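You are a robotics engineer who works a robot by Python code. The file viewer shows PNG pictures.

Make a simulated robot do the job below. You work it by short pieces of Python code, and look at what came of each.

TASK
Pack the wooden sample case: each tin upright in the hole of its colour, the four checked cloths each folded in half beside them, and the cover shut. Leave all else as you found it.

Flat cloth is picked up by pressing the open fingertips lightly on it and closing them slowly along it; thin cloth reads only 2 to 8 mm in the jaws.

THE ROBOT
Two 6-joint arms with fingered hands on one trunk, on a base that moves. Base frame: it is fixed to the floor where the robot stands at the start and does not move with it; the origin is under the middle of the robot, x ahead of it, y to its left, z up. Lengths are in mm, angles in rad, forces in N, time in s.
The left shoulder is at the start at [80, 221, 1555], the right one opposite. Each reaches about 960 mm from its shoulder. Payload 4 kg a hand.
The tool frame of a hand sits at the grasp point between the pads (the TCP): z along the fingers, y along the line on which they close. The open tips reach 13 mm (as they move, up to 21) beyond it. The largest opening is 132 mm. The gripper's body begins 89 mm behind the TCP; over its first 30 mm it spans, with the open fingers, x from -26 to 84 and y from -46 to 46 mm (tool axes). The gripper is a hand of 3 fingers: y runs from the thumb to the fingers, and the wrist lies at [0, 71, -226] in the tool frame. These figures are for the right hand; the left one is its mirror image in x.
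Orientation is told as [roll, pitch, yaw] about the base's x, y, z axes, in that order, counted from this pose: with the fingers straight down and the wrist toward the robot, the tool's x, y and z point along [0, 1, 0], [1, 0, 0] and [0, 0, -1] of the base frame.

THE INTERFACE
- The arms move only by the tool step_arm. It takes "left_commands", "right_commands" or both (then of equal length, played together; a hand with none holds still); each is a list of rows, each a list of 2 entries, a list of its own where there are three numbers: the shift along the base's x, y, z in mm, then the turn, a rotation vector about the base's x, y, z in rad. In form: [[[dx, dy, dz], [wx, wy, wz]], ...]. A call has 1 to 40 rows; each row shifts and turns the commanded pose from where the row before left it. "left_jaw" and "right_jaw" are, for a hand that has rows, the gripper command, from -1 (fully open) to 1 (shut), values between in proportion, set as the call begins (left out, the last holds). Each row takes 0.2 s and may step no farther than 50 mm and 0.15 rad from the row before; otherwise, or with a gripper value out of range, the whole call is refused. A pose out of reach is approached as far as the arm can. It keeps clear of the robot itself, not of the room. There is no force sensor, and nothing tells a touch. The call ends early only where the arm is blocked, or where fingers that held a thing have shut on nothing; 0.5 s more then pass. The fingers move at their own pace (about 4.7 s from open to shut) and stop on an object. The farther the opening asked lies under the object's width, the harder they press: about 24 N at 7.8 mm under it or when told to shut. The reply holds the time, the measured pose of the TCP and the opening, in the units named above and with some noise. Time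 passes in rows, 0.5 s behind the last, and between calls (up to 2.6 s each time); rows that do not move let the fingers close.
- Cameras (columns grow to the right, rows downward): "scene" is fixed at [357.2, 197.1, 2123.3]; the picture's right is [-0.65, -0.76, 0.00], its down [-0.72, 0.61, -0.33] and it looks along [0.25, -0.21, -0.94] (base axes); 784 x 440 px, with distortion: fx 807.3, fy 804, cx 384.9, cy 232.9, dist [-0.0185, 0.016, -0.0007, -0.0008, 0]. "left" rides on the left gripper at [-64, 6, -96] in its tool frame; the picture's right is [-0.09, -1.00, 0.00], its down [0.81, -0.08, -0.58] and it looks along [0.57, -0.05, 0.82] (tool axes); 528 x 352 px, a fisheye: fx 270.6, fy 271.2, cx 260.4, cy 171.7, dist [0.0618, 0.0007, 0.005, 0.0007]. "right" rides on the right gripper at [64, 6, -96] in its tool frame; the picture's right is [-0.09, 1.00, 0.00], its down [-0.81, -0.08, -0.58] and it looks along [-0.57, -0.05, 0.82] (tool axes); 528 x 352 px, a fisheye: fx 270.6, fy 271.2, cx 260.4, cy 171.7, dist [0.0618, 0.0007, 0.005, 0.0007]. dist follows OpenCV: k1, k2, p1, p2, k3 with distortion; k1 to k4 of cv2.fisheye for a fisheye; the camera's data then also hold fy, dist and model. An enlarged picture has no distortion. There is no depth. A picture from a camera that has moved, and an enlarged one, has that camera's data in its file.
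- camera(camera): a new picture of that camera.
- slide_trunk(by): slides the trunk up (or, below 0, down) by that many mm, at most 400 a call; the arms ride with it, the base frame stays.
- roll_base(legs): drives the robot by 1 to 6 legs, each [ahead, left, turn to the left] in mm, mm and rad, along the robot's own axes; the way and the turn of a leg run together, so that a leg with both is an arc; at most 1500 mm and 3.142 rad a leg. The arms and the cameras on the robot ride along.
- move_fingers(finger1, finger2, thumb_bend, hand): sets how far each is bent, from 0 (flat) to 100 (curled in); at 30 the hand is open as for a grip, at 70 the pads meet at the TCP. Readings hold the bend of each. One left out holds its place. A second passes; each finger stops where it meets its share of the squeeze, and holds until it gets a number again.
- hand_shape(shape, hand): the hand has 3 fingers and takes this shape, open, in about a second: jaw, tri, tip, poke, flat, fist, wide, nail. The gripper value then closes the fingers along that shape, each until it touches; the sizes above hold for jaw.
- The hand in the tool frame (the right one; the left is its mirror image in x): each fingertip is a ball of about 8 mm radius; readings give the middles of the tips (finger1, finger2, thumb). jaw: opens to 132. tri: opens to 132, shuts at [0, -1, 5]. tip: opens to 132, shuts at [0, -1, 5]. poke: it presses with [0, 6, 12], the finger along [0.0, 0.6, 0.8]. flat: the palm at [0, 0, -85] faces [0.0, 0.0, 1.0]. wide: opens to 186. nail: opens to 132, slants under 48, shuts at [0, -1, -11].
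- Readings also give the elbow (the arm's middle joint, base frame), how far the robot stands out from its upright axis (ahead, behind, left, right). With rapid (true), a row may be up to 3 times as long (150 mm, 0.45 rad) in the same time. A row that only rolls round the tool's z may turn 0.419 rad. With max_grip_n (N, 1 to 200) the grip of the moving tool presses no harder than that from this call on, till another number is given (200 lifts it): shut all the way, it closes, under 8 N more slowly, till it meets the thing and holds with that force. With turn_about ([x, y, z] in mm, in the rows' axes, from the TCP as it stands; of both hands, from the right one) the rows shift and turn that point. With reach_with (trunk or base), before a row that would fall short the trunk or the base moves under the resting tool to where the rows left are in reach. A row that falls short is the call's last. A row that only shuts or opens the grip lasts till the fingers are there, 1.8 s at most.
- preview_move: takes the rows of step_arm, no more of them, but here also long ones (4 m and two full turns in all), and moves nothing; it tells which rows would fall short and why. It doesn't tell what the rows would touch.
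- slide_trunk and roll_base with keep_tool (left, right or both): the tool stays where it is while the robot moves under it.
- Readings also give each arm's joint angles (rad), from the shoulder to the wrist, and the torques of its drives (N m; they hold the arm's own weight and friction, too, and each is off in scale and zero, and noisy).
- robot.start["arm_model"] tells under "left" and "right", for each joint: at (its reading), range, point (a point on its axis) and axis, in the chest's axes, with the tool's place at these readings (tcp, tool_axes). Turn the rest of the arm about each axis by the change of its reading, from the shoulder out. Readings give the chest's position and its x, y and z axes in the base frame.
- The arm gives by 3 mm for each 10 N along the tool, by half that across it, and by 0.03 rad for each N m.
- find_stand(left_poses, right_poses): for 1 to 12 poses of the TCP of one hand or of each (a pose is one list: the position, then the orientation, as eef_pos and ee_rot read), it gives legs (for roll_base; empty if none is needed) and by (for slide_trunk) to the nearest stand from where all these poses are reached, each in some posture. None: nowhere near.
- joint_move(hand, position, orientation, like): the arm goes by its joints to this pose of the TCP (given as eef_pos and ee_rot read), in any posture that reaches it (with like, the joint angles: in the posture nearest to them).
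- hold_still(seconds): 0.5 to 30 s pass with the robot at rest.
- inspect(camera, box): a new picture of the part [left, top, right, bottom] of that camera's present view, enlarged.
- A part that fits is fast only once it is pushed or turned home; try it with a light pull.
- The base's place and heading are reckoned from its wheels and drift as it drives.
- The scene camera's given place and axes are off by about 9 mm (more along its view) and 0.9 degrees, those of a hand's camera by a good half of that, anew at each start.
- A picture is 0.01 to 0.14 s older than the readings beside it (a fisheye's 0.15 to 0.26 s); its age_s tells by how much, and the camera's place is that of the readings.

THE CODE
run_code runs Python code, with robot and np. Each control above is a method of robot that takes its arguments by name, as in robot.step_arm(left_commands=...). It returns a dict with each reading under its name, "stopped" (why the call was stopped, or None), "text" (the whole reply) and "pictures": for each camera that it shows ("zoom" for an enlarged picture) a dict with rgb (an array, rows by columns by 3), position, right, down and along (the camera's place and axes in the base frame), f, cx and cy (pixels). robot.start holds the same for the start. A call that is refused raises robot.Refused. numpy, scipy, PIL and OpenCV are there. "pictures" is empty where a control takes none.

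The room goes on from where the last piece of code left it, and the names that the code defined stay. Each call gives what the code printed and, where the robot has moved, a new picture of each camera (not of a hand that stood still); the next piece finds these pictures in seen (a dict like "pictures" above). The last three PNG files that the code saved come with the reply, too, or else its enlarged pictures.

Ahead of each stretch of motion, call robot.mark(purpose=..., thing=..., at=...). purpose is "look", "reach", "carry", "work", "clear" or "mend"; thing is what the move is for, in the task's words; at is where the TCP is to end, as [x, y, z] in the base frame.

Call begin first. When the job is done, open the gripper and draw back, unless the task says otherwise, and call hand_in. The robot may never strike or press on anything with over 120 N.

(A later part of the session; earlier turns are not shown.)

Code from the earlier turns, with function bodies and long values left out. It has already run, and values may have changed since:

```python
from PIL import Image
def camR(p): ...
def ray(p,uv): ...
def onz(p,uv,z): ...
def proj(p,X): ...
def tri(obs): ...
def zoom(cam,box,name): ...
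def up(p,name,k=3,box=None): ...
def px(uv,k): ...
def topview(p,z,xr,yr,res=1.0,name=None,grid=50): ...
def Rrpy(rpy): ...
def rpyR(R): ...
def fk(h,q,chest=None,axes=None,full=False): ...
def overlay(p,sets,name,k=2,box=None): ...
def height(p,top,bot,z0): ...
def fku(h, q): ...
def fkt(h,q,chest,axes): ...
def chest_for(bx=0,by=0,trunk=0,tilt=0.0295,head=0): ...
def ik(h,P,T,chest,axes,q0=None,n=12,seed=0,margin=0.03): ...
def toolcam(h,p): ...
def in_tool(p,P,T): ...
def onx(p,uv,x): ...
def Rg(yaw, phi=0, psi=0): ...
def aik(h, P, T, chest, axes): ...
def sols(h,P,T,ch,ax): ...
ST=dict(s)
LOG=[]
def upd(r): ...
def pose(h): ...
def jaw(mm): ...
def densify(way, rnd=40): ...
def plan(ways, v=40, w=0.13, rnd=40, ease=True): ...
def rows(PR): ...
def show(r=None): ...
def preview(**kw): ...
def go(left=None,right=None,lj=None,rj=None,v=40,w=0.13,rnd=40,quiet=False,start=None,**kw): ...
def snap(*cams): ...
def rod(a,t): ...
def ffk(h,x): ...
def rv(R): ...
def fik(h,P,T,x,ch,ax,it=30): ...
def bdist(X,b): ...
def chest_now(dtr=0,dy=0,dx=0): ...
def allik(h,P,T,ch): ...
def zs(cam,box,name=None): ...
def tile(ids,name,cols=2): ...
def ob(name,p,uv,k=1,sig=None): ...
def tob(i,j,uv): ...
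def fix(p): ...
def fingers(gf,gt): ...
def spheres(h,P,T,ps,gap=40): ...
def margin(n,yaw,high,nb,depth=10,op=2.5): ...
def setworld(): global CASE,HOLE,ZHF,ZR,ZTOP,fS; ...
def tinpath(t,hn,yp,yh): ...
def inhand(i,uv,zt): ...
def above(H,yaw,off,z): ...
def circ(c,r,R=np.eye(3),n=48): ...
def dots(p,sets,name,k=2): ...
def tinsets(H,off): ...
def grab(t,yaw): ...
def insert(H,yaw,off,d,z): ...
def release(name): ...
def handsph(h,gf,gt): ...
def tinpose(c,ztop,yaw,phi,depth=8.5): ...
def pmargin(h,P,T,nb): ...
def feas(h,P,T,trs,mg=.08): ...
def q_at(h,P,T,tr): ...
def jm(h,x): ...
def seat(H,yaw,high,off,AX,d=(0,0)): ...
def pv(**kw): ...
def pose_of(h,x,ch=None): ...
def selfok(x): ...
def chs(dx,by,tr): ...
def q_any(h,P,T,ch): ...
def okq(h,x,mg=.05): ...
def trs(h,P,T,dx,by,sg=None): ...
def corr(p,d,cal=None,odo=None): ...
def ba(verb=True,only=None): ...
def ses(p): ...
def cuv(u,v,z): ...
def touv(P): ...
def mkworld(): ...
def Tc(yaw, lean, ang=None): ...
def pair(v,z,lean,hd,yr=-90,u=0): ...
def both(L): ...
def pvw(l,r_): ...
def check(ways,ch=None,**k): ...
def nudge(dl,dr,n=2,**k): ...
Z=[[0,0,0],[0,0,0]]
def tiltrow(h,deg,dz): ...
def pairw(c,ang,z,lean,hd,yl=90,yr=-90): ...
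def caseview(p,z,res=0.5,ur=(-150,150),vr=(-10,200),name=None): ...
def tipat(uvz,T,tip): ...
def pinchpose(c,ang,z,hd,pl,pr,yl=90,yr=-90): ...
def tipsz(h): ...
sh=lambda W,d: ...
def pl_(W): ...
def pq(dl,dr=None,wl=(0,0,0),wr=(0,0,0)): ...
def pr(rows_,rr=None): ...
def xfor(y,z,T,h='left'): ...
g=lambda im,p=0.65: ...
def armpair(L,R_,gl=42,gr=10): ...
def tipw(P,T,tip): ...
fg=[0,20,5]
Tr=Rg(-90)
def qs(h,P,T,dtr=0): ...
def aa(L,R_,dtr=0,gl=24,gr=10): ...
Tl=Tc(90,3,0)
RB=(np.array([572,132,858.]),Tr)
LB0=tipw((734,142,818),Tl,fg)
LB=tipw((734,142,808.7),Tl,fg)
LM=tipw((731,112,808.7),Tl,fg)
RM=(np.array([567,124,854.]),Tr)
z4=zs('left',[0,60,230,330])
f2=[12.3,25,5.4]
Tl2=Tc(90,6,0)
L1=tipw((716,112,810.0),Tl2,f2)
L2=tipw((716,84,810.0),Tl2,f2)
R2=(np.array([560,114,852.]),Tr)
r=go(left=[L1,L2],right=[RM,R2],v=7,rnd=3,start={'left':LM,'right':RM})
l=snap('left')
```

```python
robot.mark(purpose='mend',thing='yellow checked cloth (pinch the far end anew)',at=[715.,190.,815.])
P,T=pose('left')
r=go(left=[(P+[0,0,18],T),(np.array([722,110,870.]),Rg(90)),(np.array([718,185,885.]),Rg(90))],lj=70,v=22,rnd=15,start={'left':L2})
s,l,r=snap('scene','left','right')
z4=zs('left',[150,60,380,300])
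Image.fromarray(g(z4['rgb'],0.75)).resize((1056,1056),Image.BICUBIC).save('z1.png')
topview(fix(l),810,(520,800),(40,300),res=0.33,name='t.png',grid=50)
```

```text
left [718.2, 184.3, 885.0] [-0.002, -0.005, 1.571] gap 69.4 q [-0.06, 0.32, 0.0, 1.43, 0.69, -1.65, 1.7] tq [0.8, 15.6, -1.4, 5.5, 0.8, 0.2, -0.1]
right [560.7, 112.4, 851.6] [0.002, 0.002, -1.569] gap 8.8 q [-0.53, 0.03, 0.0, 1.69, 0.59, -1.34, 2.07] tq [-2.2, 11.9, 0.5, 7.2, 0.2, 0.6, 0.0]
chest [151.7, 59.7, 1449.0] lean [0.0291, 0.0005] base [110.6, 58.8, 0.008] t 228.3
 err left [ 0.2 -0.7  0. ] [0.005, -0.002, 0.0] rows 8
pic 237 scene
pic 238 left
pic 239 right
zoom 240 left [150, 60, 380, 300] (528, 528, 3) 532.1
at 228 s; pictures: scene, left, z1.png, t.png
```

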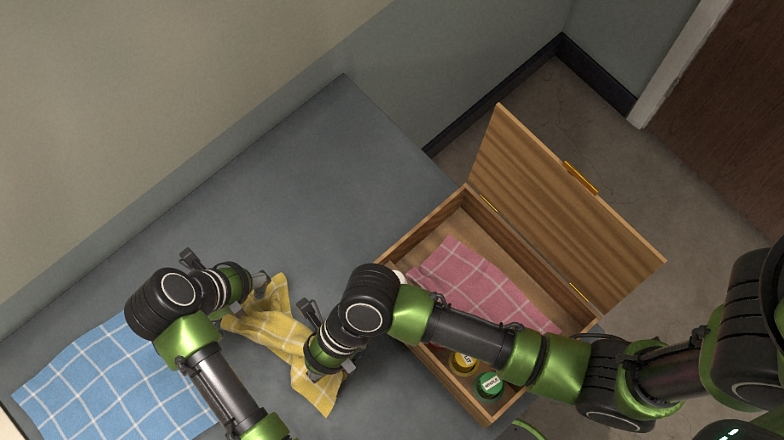

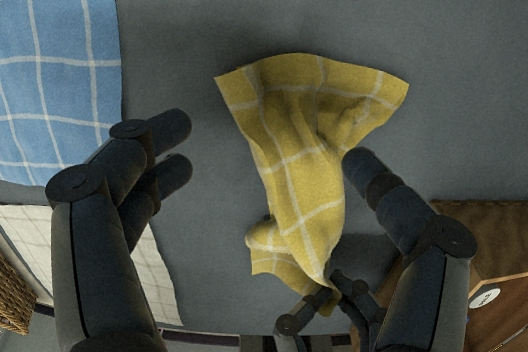

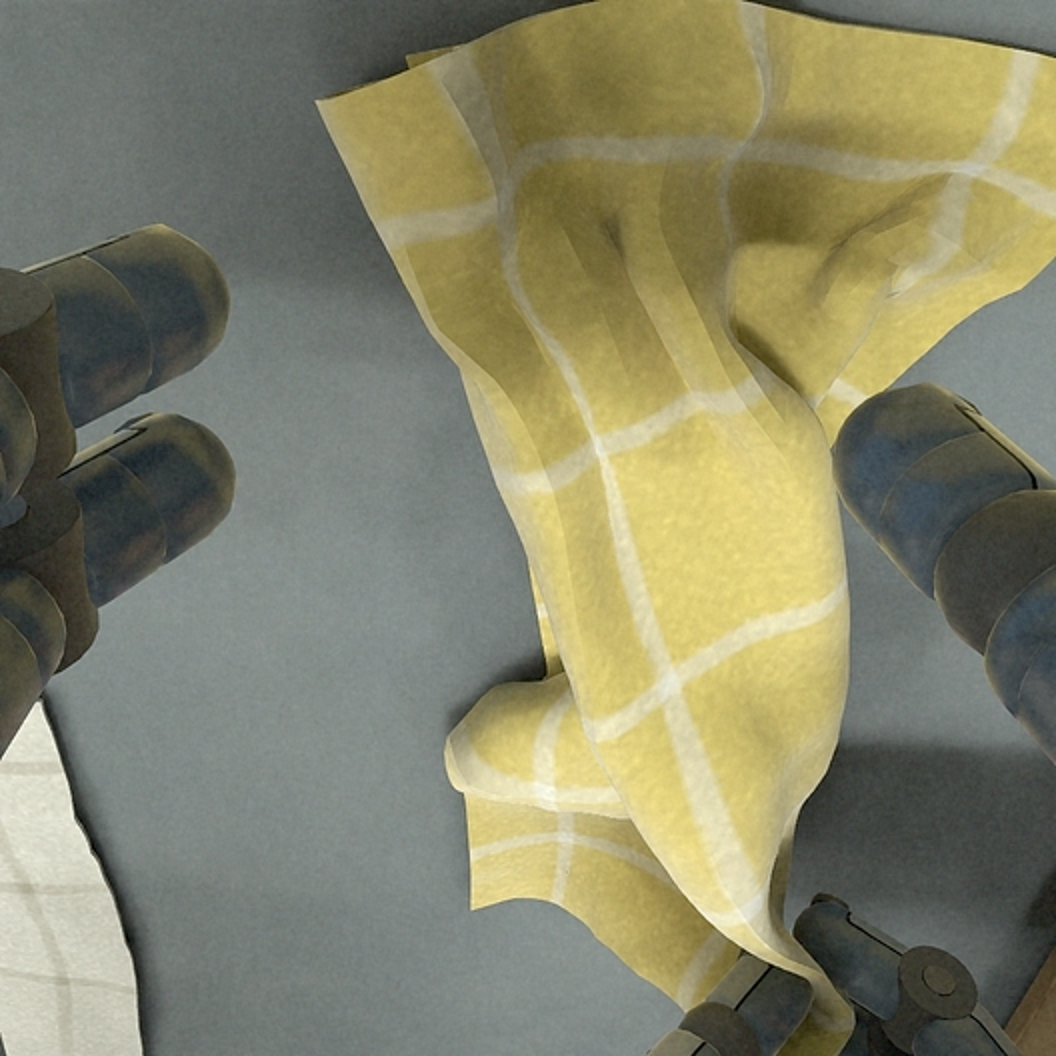

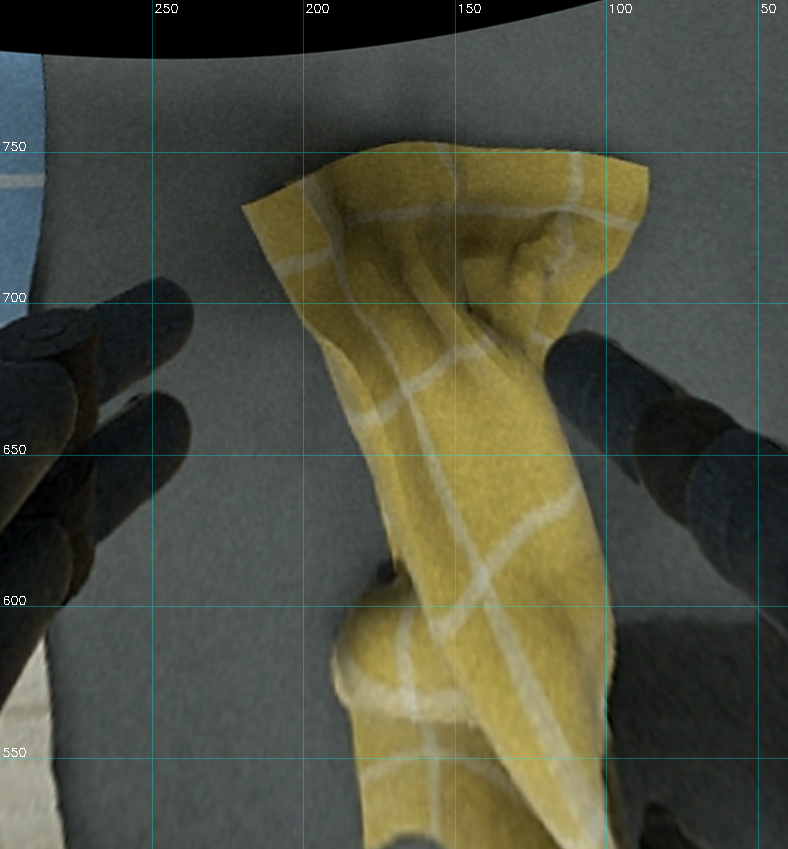

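```python
Tp=Rg(90,0,-0.3)
V0=(np.array([729,126,822.]),Tp); V1=(np.array([729,126,809.]),Tp)
V2=(np.array([729,110,880.]),Tp); V3=(np.array([728,65,870.]),Tc(90,6,0)); V4=(np.array([728,38,835.]),Tc(90,10,0))
R0=pose('right'); R1=(np.array([558,106,852.]),Tr)
for v in (V0,V1,V2,V3,V4): print(qs('left',*v)[2].round(2),aa(v,R0,gl=40),aa(v,R1,gl=40))
print(pvw([V0,V1,V2,V3,V4],[R0,R0,R0,R1,R1]))
z3=zs('scene',[200,260,300,360],'z3.png')
```

```text
1.15 (46, (13, 16)) (50, (15, 16))
1.1 (44, (13, 16)) (49, (13, 16))
1.33 (53, (15, 16)) (55, (15, 16))
1.25 (48, (14, 16)) (50, (14, 16))
1.09 (31, (8, 13)) (36, (8, 13))
every row is in reach
zoom 241 scene [200, 260, 300, 360] (443, 784, 3) 3558.2
at 228 s; pictures: scene, z3.png
```

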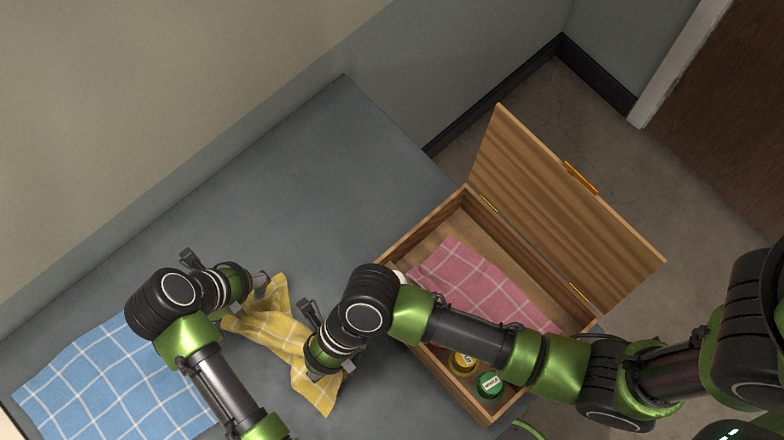

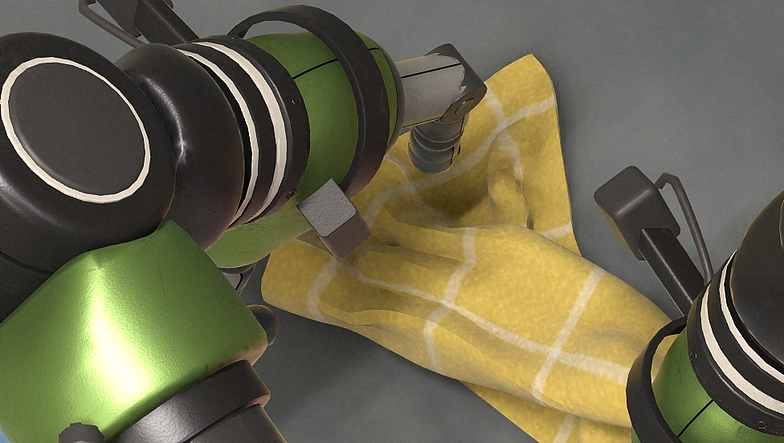

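```python
V0=(np.array([732,127,824.]),Tp); V1=(np.array([732,127,809.3]),Tp)
r=go(left=[(np.array([730,135,860.]),Tp),(np.array([732,127,842.]),Tp)],lj=34,v=12,rnd=15,quiet=True)
r=go(left=[V0],lj=40,v=8)
l=snap('left')
topview(fix(l),808,(640,790),(60,240),res=0.2,name='t.png',grid=25)
print(np.array(ST['left_fingertips'])@pose('left')[1].T+pose('left')[0])
```

```text
left [732.2, 126.9, 824.3] [-0.002, -0.005, 1.571] gap 40.3 q [-0.17, 0.39, 0.0, 1.14, 0.69, -1.42, 1.66] tq [1.2, 16.8, -1.4, 5.8, 0.8, 0.2, -0.1]
right [560.7, 112.3, 851.6] [0.002, 0.003, -1.569] gap 8.8 q [-0.53, 0.03, 0.0, 1.69, 0.59, -1.34, 2.07] tq [-1.9, 11.9, 0.0, 8.3, 0.3, 0.6, 0.2]
chest [151.9, 59.4, 1449.0] lean [0.0292, 0.0003] base [110.6, 58.8, 0.008] t 231.6
 err left [ 0.2 -0.1  0.3] [-0.0, -0.002, 0.0] rows 4
pic 242 left
[[744.   155.23 819.27]
 [720.01 155.33 818.12]
 [731.21  98.22 820.35]]
at 232 s; pictures: scene, left, t.png
```

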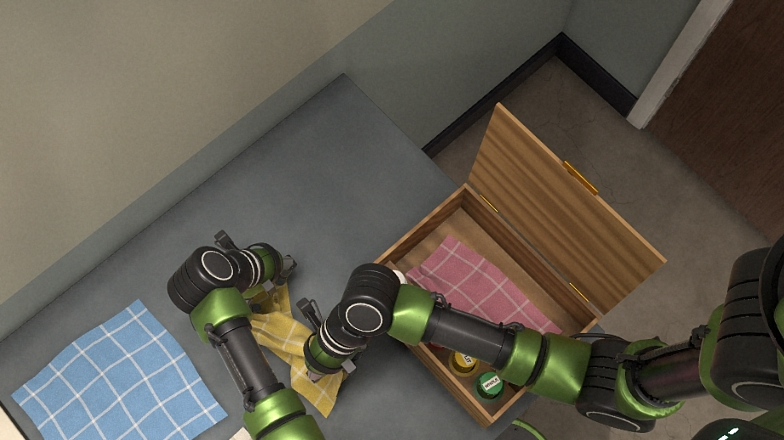

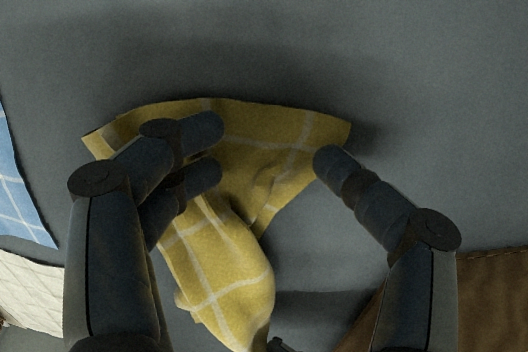

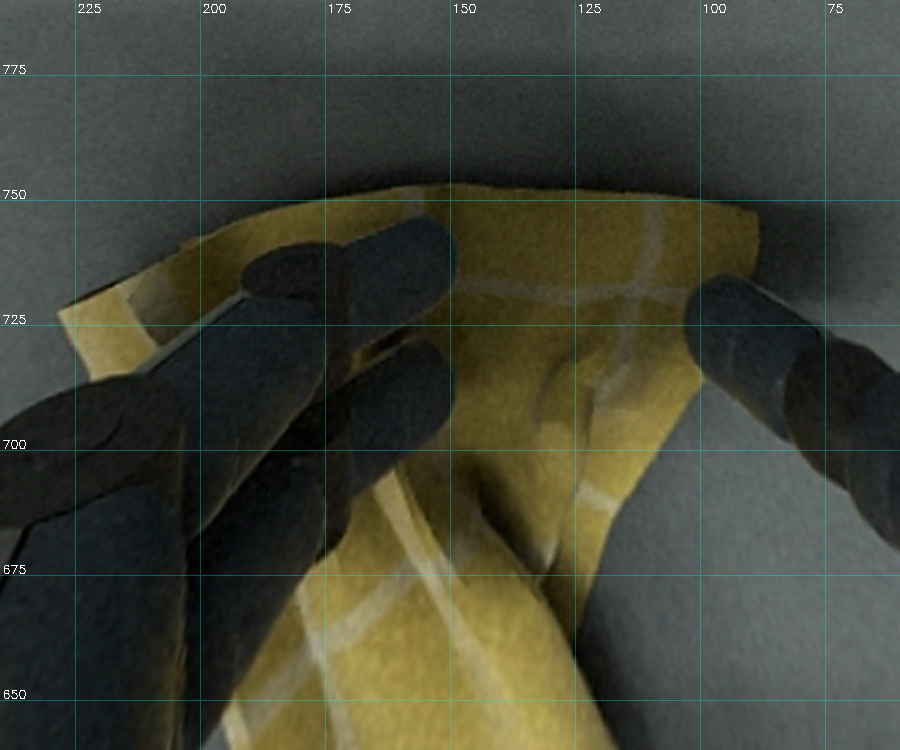

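```python
V1=(np.array([732,130.5,809.3]),Rg(90,0,-0.6))
r=go(left=[(np.array([732,130.5,819]),V1[1]),V1],v=5,rnd=2)
r=upd(robot.step_arm(left_commands=[Z]*3,left_jaw=1)); show(r); print(ST['left_fingertips'],ST['left_bend'])
l=snap('left')
z4=zs('left',[130,60,400,280])
Image.fromarray(g(z4['rgb'],0.7)).resize((1056,1056),Image.BICUBIC).save('z1.png')
```

```text
left [732.3, 130.6, 814.2] [0.009, -0.005, 1.571] gap 42.5 q [-0.16, 0.41, 0.0, 1.08, 0.69, -1.4, 1.63] tq [0.8, 5.8, -1.9, -3.0, -0.4, -0.8, 0.2]
right [560.1, 112.1, 851.5] [0.004, 0.003, -1.569] gap 8.8 q [-0.53, 0.04, 0.0, 1.68, 0.59, -1.34, 2.07] tq [-1.4, 12.1, -0.1, 7.3, 0.2, 0.8, 0.0]
chest [149.7, 59.2, 1449.3] lean [0.0275, 0.0001] base [110.6, 58.8, 0.008] t 233.2
 err left [0.3 0.1 4.9] [-0.005, 0.009, 0.0] rows 5
left [729.3, 135.0, 810.6] [0.014, -0.017, 1.574] gap 15.9 q [-0.16, 0.41, 0.0, 1.08, 0.68, -1.4, 1.63] tq [-3.3, 10.2, -1.5, -0.0, 2.1, -0.1, -0.1]
right [559.9, 113.1, 851.8] [0.004, 0.002, -1.569] gap 8.8 q [-0.53, 0.04, 0.0, 1.68, 0.59, -1.34, 2.07] tq [-3.1, 11.7, 1.0, 6.9, 0.3, 0.7, 0.1]
chest [149.4, 60.8, 1449.2] lean [0.0275, 0.0012] base [110.5, 58.9, 0.008] t 234.5
[[-12.6, 10.4, 1.3], [12.6, 9.7, 1.8], [0.2, -3.9, -1.4]] [70.0, 71.0, 85.0]
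pic 243 left
zoom 244 left [130, 60, 400, 280] (528, 528, 3) 468.2
at 234 s; pictures: scene, left, z1.png
```

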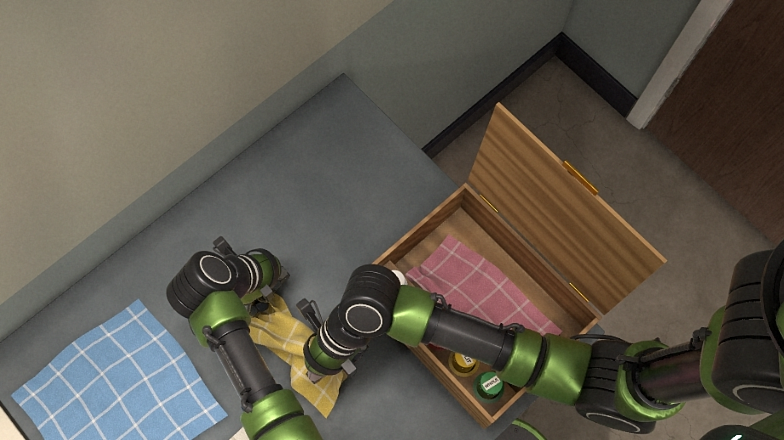

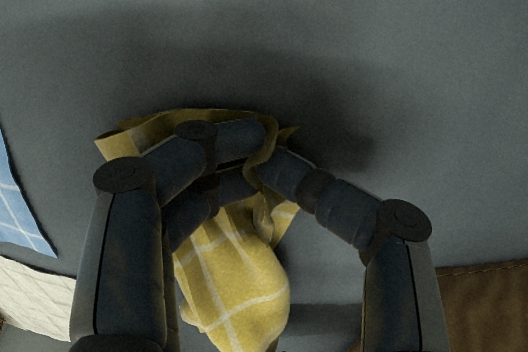

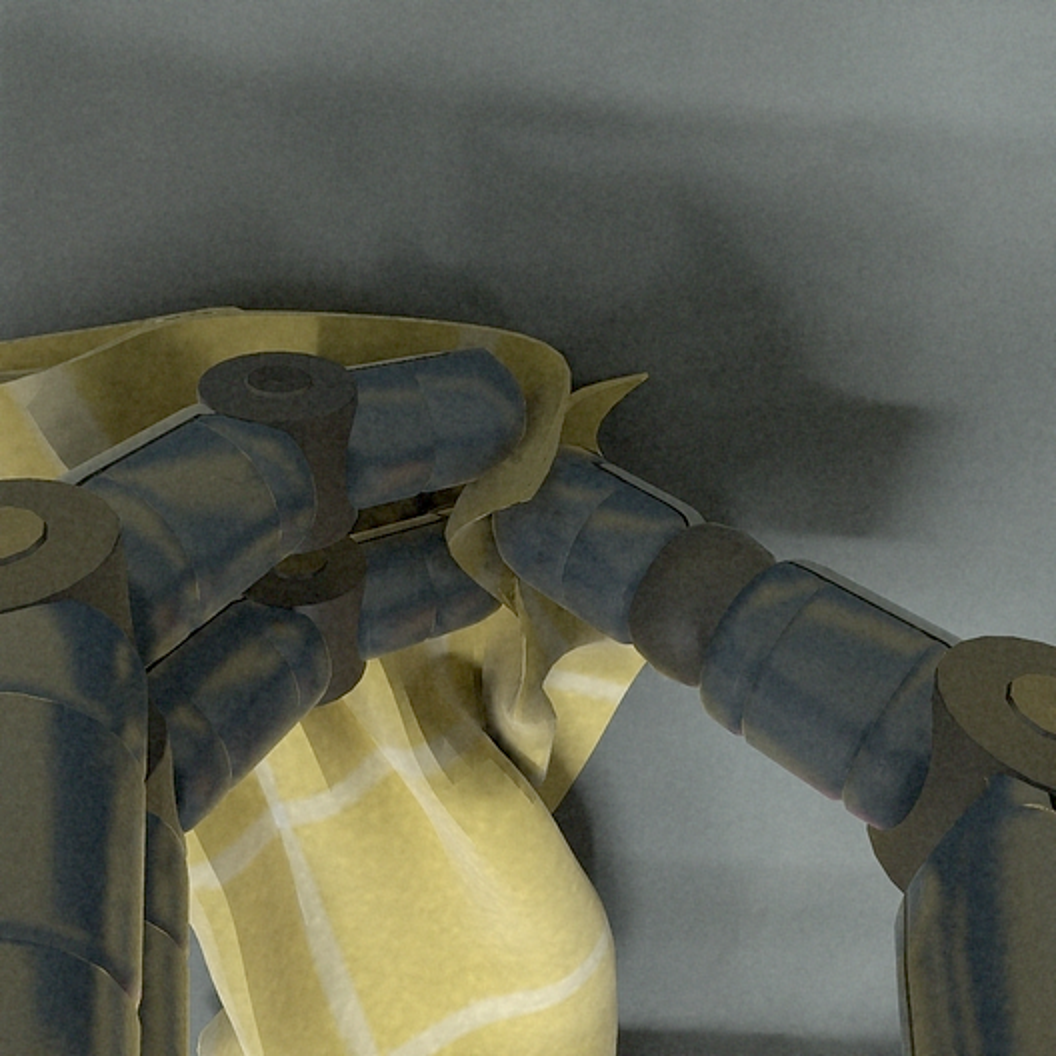

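```python
V2=(np.array([730,122,860.]),Rg(90)); V3=(np.array([728,85,895.]),Tc(90,3,0))
r=go(left=[V2,V3],v=12,rnd=15,start={'left':V1})
s,l,r=snap('scene','left','right')
Image.fromarray(g(np.hstack([l['rgb'],r['rgb']]),0.8)).resize((1584,528)).save('h.png')
z3=zs('scene',[190,240,350,420],'z3.png')
```

```text
left [728.4, 84.6, 895.3] [0.003, 0.052, 1.567] gap 8.1 q [-0.22, 0.39, 0.0, 1.35, 0.72, -1.52, 1.82] tq [0.5, 17.5, -2.1, 6.3, 0.9, 0.1, -0.1]
right [560.7, 112.2, 851.6] [0.002, 0.003, -1.569] gap 8.8 q [-0.53, 0.03, 0.0, 1.69, 0.59, -1.34, 2.07] tq [-2.2, 11.1, -0.5, 6.8, 0.2, 0.7, 0.1]
chest [151.8, 59.2, 1449.0] lean [0.0292, 0.0001] base [110.6, 58.8, 0.008] t 237.0
 err left [ 0.4 -0.4  0.3] [0.0, 0.003, -0.004] rows 10
pic 245 scene
pic 246 left
pic 247 right
zoom 248 scene [190, 240, 350, 420] (443, 784, 3) 1975.3
at 237 s; pictures: scene, left, h.png, z3.png
```

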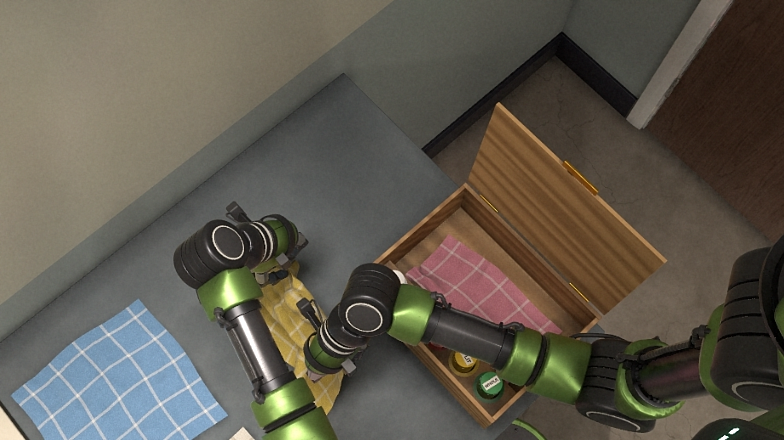

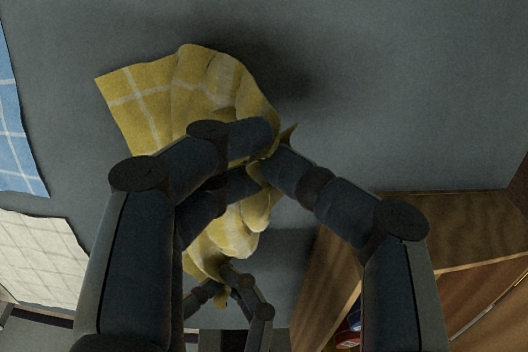

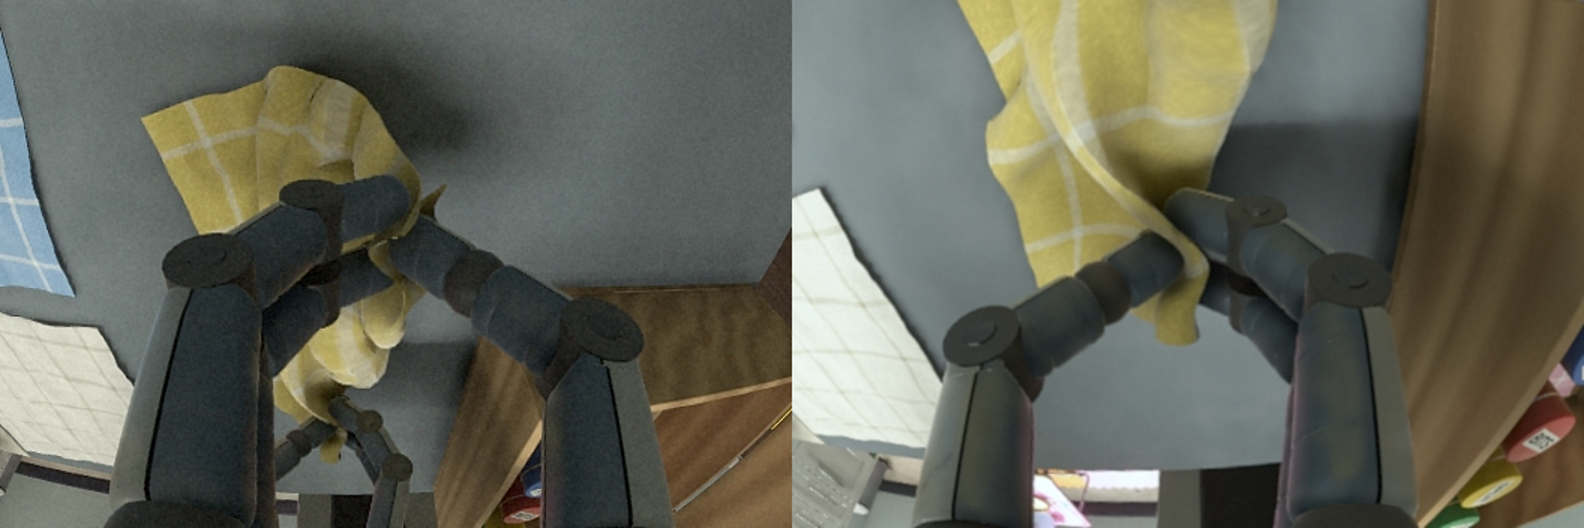

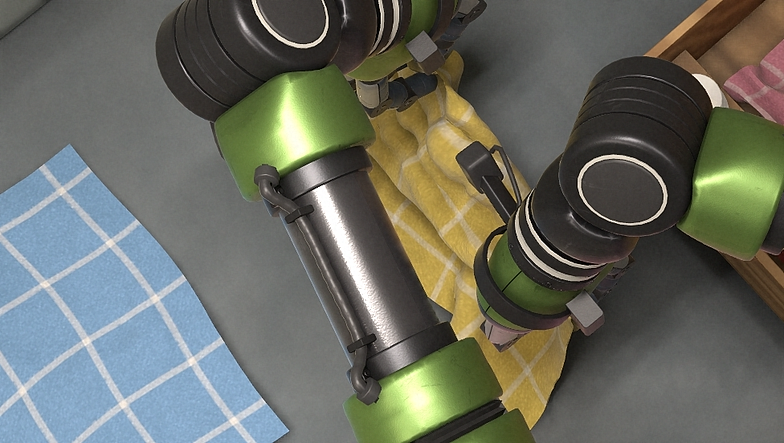

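```python
l=LOG[246]; print(onz(fix(l),(94,79),804))
V4=(np.array([726,50,872.]),Tc(90,8,0)); V5=(np.array([724,16,835.]),Tc(90,14,0))
R1=(np.array([558,108,850.]),Tr)
check({'left':[pose('left'),V4,V5],'right':[pose('right'),R1,R1]},gap=10)
t=pvw([V4,V5],[R1,R1]); print(t)
if t.startswith('every'): r=go(left=[V4,V5],right=[R1,R1],v=12,rnd=15)
s,l,r=snap('scene','left','right')
Image.fromarray(g(np.hstack([l['rgb'],r['rgb']]),0.8)).resize((1584,528)).save('h.png')
z3=zs('scene',[190,240,350,420],'z3.png')
```

```text
[736.14 209.81 804.  ]
left n 4 ikerr 0.0 margin(j,row) (0.52, 5, 1) step 0.11 end [-0.28, 0.42, 1.06, 0.94, -1.28, 1.64] {'table': (16, 18, 4)}
right n 4 ikerr 0.0 margin(j,row) (0.67, 5, 4) step 0.01 end [-0.53, 0.02, 1.7, 0.59, -1.34, 2.07] {'table': (34, 18, 4)}
arm-arm 27 at row 4
every row is in reach
left [723.6, 16.3, 835.0] [-0.005, 0.246, 1.574] gap 8.1 q [-0.28, 0.41, 0.0, 1.08, 0.94, -1.28, 1.64] tq [0.8, 18.5, -1.7, 6.3, 0.9, -0.0, -0.1]
right [557.3, 109.1, 849.7] [0.002, 0.003, -1.569] gap 8.8 q [-0.53, 0.02, 0.0, 1.7, 0.59, -1.33, 2.07] tq [-3.0, 11.7, 0.2, 8.7, 0.1, 0.6, 0.2]
chest [151.8, 59.2, 1449.0] lean [0.0291, 0.0001] base [110.6, 58.8, 0.008] t 240.1
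 err left [-0.4  0.3  0. ] [-0.002, -0.005, 0.004] rows 9
 err right [-0.7  1.1 -0.3] [0.003, -0.002, 0.002] rows 9
pic 249 scene
pic 250 left
pic 251 right
zoom 252 scene [190, 240, 350, 420] (443, 784, 3) 1975.3
at 240 s; pictures: scene, right, left, h.png, z3.png
```

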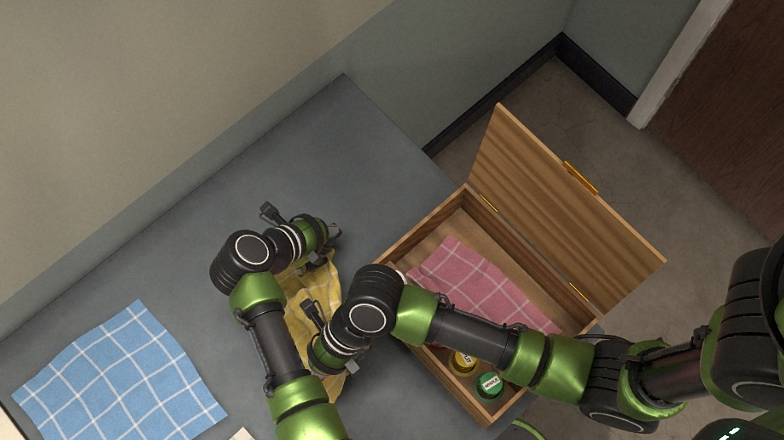

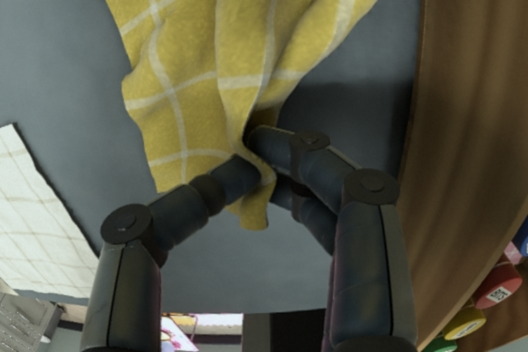

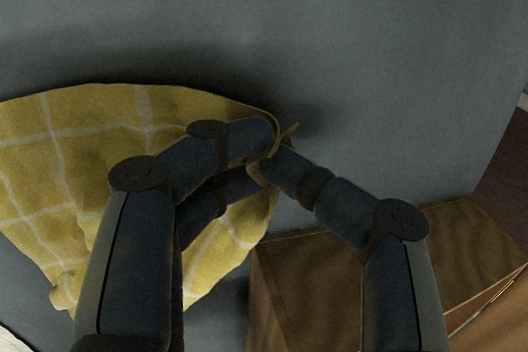

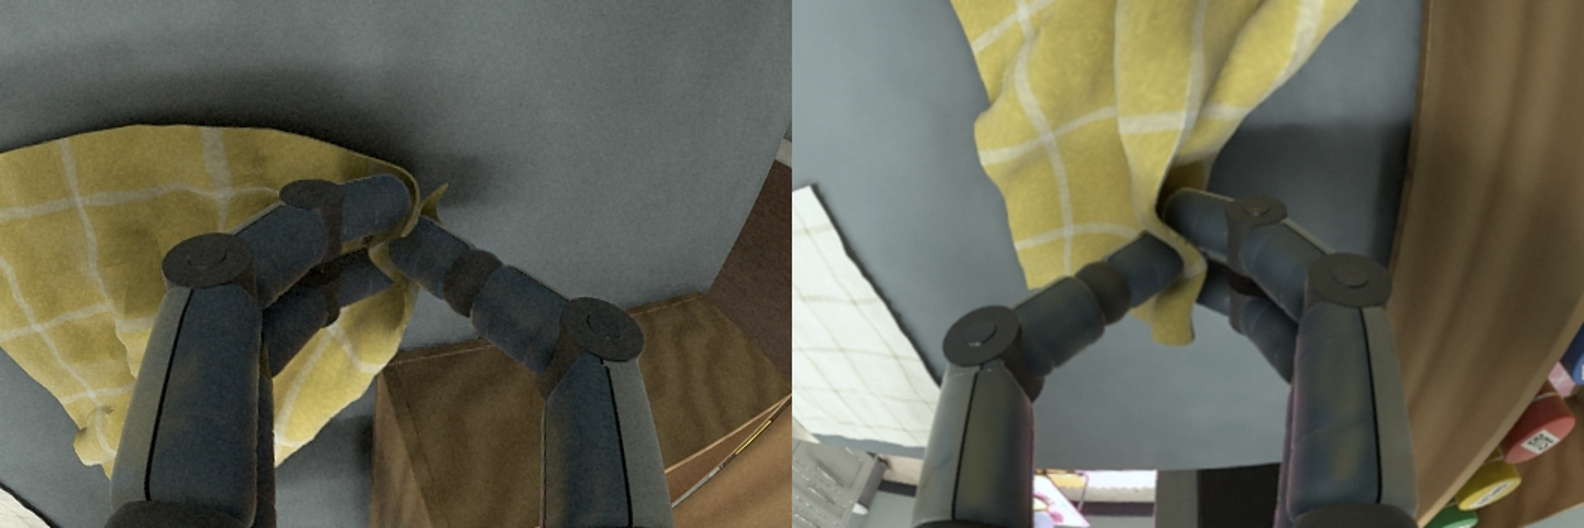

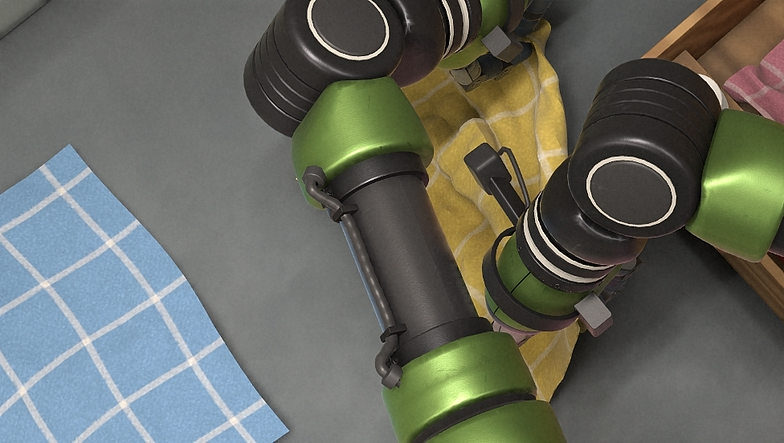

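```python
r=upd(robot.step_arm(left_commands=[Z]*2,left_jaw=jaw(56)))
r=go(left=[(np.array([724,20,865.]),Tc(90,12,0)),(np.array([722,88,860.]),Rg(90,0,-0.4))],v=16,rnd=15)
s,l,r=snap('scene','left','right')
z4=zs('left',[110,40,420,300])
Image.fromarray(g(z4['rgb'],0.75)).resize((1056,1056),Image.BICUBIC).save('z1.png')
topview(fix(l),807,(540,800),(-50,240),res=0.33,name='t.png',grid=50)
```

```text
left [721.7, 89.2, 859.6] [0.003, -0.009, 1.567] gap 56.0 q [-0.24, 0.38, 0.0, 1.27, 0.66, -1.46, 1.79] tq [0.6, 17.7, -1.3, 5.2, 0.7, 0.2, -0.0]
right [557.3, 109.4, 850.3] [0.002, 0.003, -1.569] gap 8.8 q [-0.53, 0.02, 0.0, 1.7, 0.59, -1.34, 2.07] tq [-2.2, 11.5, -0.1, 7.4, 0.3, 0.7, 0.2]
chest [151.7, 59.3, 1449.0] lean [0.0291, 0.0002] base [110.6, 58.8, 0.008] t 243.9
 err left [-0.3  1.2 -0.4] [0.002, 0.003, -0.004] rows 7
pic 253 scene
pic 254 left
pic 255 right
zoom 256 left [110, 40, 420, 300] (528, 528, 3) 389.3
at 244 s; pictures: scene, left, z1.png, t.png
```

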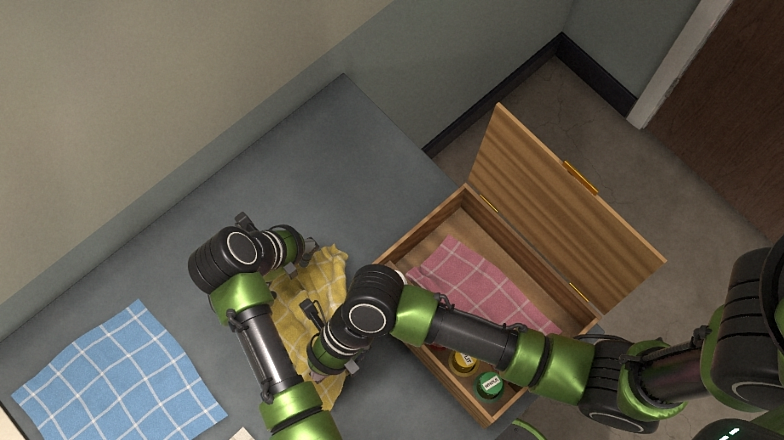

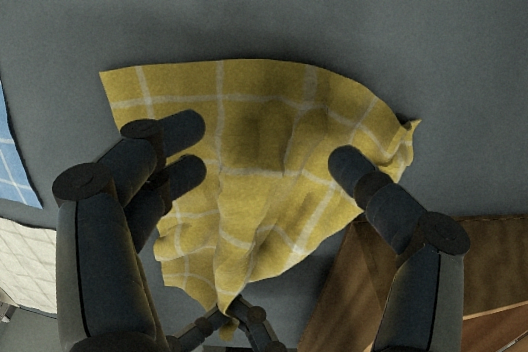

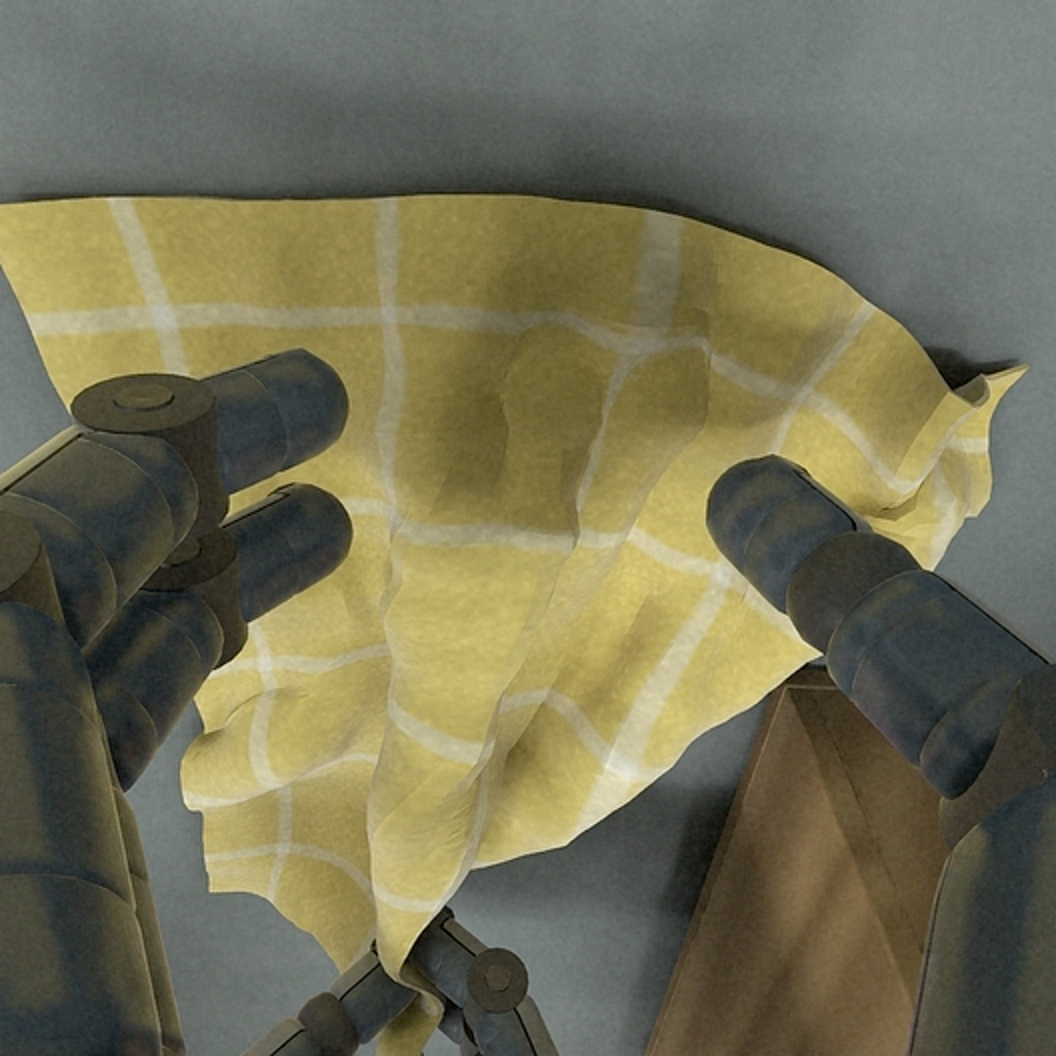

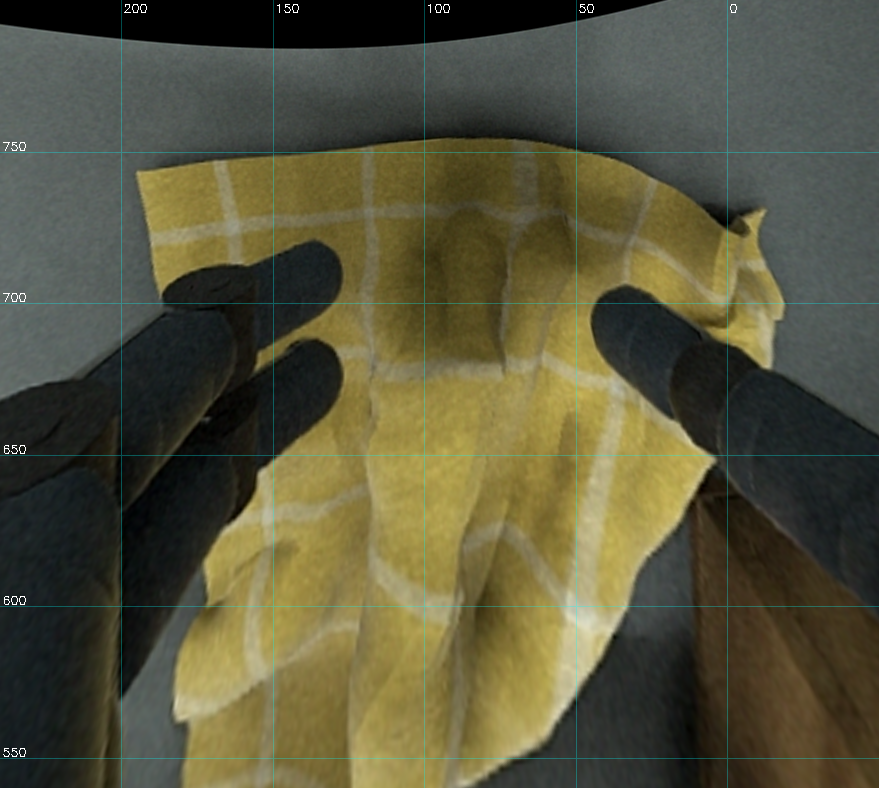

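```python
Tp=Rg(88,0,-0.6)
r=go(left=[(np.array([728,76,846.]),Tp)],lj=39,v=6,quiet=True)
V0=(np.array([730,73,822.]),Tp); V1=(np.array([730,73,809.8]),Tp)
r=go(left=[V0],lj=45,v=8)
r=go(left=[V1],v=5,start={'left':V0})
l=snap('left')
topview(fix(l),806,(620,790),(-30,180),res=0.25,name='t.png',grid=25)
print(np.array(ST['left_fingertips'])@pose('left')[1].T+pose('left')[0])
```

```text
left [729.9, 73.4, 821.8] [0.004, -0.01, 1.536] gap 44.5 q [-0.27, 0.44, 0.0, 1.07, 0.68, -1.36, 1.69] tq [0.8, 17.6, -1.2, 5.4, 0.8, 0.1, -0.2]
right [557.3, 109.4, 850.3] [0.002, 0.003, -1.569] gap 8.8 q [-0.53, 0.02, 0.0, 1.7, 0.59, -1.34, 2.07] tq [-2.6, 10.9, 0.2, 7.8, 0.1, 0.6, 0.0]
chest [151.9, 59.2, 1449.0] lean [0.0292, 0.0001] base [110.6, 58.8, 0.008] t 246.9
 err left [-0.1  0.4 -0.2] [-0.0, 0.004, 0.0] rows 5
left [730.3, 73.5, 814.3] [0.004, -0.004, 1.529] gap 46.1 q [-0.26, 0.45, 0.0, 1.02, 0.69, -1.34, 1.66] tq [0.4, 4.5, -1.4, -3.2, -0.5, -1.0, 0.4]
right [556.7, 109.4, 850.3] [0.004, 0.003, -1.569] gap 8.8 q [-0.53, 0.02, 0.0, 1.69, 0.59, -1.33, 2.06] tq [-2.0, 12.6, 1.0, 6.8, 0.2, 0.7, 0.0]
chest [149.6, 59.1, 1449.2] lean [0.0275, 0.0001] base [110.6, 58.8, 0.008] t 248.3
 err left [0.3 0.5 4.5] [-0.006, 0.004, -0.007] rows 4
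pic 257 left
[[743.06 103.81 809.18]
 [719.65 104.19 809.47]
 [728.9   42.85 810.18]]
at 248 s; pictures: scene, left, t.png
```

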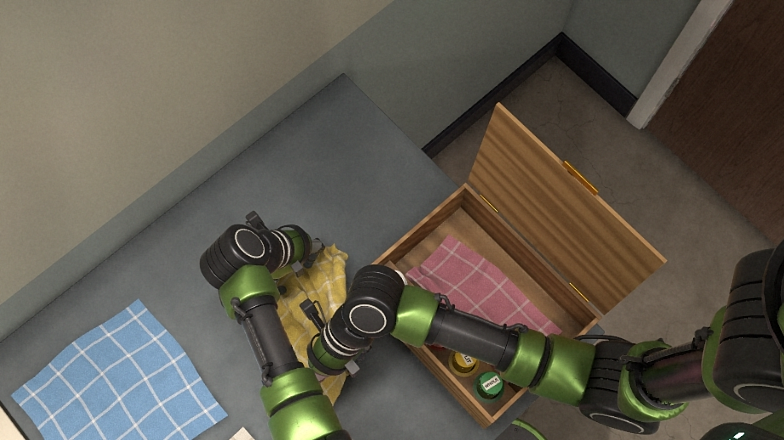

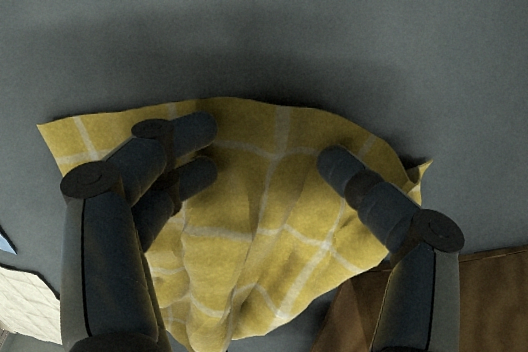

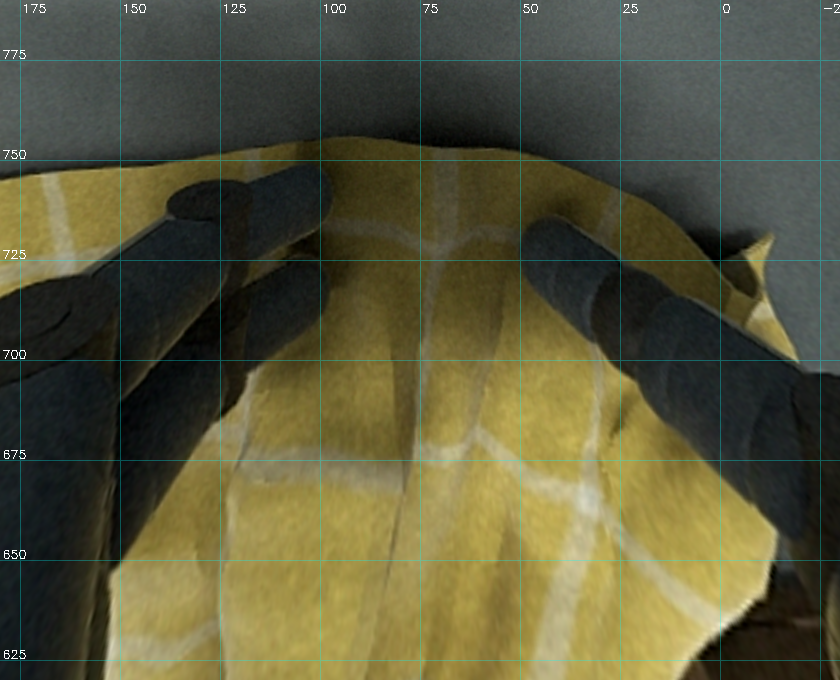

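```python
r=upd(robot.step_arm(left_commands=[[[0,0,1.0],[0,0,0]]]+[Z]*2,left_jaw=1)); show(r); print(ST['left_fingertips'],ST['left_bend'])
l=snap('left')
z4=zs('left',[130,60,400,280])
Image.fromarray(g(z4['rgb'],0.7)).resize((1056,1056),Image.BICUBIC).save('z1.png')
```

```text
left [729.0, 78.2, 810.6] [0.005, -0.017, 1.532] gap 27.0 q [-0.26, 0.44, 0.0, 1.02, 0.68, -1.33, 1.66] tq [-3.3, 12.1, -1.5, 1.8, 2.0, -0.2, 0.1]
right [557.2, 110.9, 850.2] [0.002, 0.002, -1.569] gap 8.8 q [-0.53, 0.02, 0.0, 1.7, 0.59, -1.34, 2.07] tq [-3.6, 11.0, 0.2, 7.7, 0.3, 0.4, 0.2]
chest [150.9, 61.2, 1448.9] lean [0.0284, 0.0014] base [110.5, 59.0, 0.01] t 249.6
[[-11.6, 18.7, 0.6], [11.8, 10.1, 0.2], [0.4, -5.8, -5.5]] [65.0, 71.0, 66.0]
pic 258 left
zoom 259 left [130, 60, 400, 280] (528, 528, 3) 468.2
at 250 s; pictures: scene, left, z1.png
```

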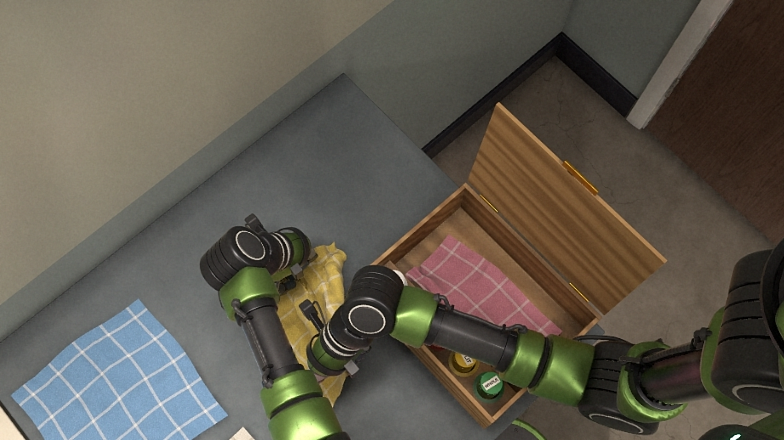

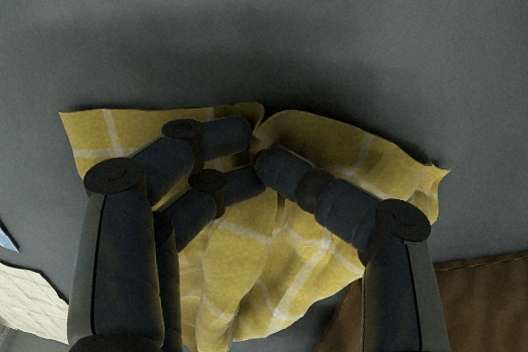

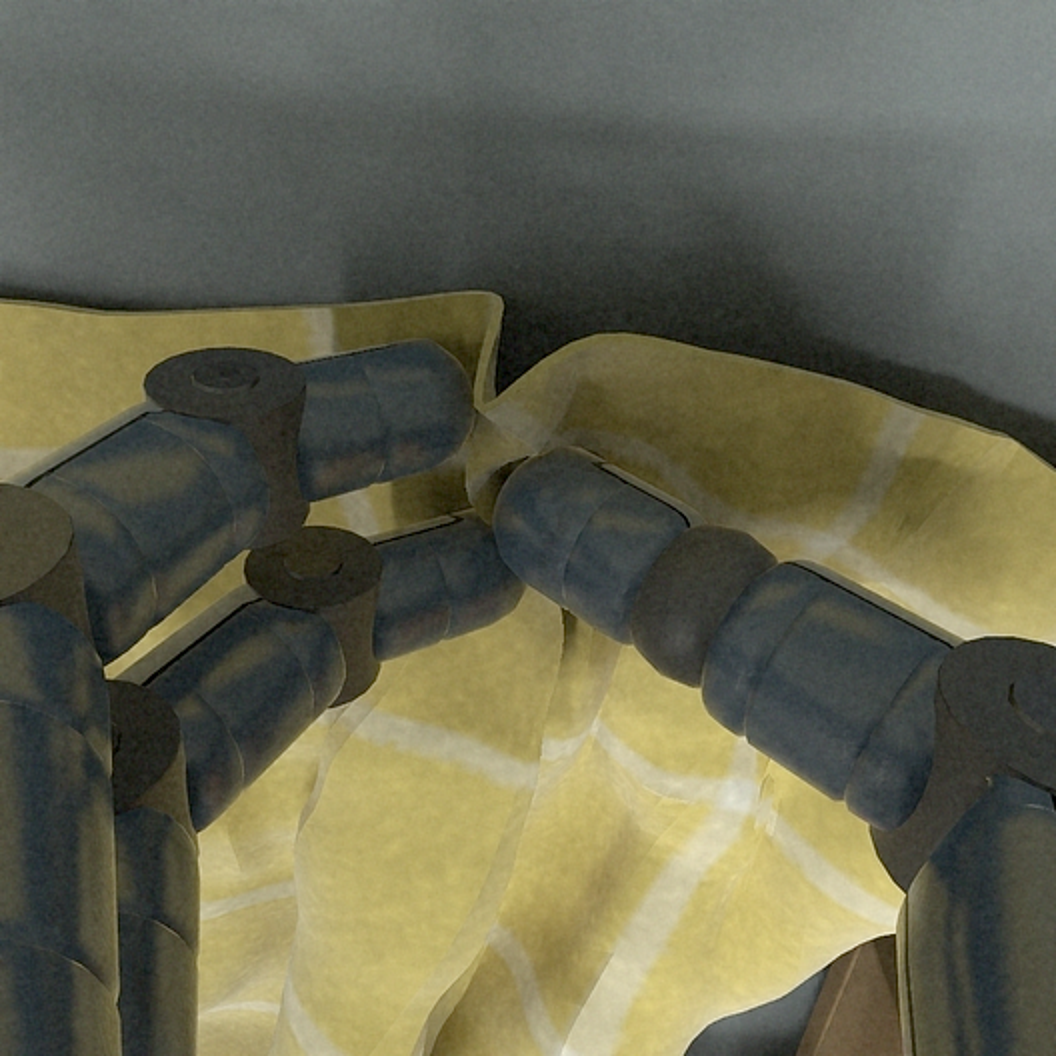

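```python
r=upd(robot.hold_still(seconds=0.5)); show(r); print(ST['left_fingertips'],ST['left_bend'])
z4=zs('left',[190,70,350,240])
Image.fromarray(g(z4['rgb'],0.6)).resize((1056,1056),Image.BICUBIC).save('z1.png')
```

```text
left [728.6, 79.1, 811.5] [0.003, -0.024, 1.534] gap 15.2 q [-0.26, 0.44, 0.0, 1.03, 0.67, -1.34, 1.67] tq [-5.7, 3.3, -1.7, -3.6, 2.3, -1.4, 0.6]
right [556.9, 110.4, 850.4] [0.004, 0.002, -1.569] gap 8.8 q [-0.53, 0.02, 0.0, 1.69, 0.59, -1.34, 2.07] tq [-3.0, 11.0, 0.2, 8.6, 0.2, 0.5, 0.2]
chest [149.8, 60.8, 1449.2] lean [0.0276, 0.0013] base [110.6, 58.8, 0.008] t 250.8
[[-12.0, 15.9, 2.3], [12.1, 7.0, 1.7], [-0.3, -3.1, -2.2]] [67.0, 71.0, 85.0]
zoom 260 left [190, 70, 350, 240] (528, 528, 3) 791.6
at 251 s; pictures: scene, z1.png
```

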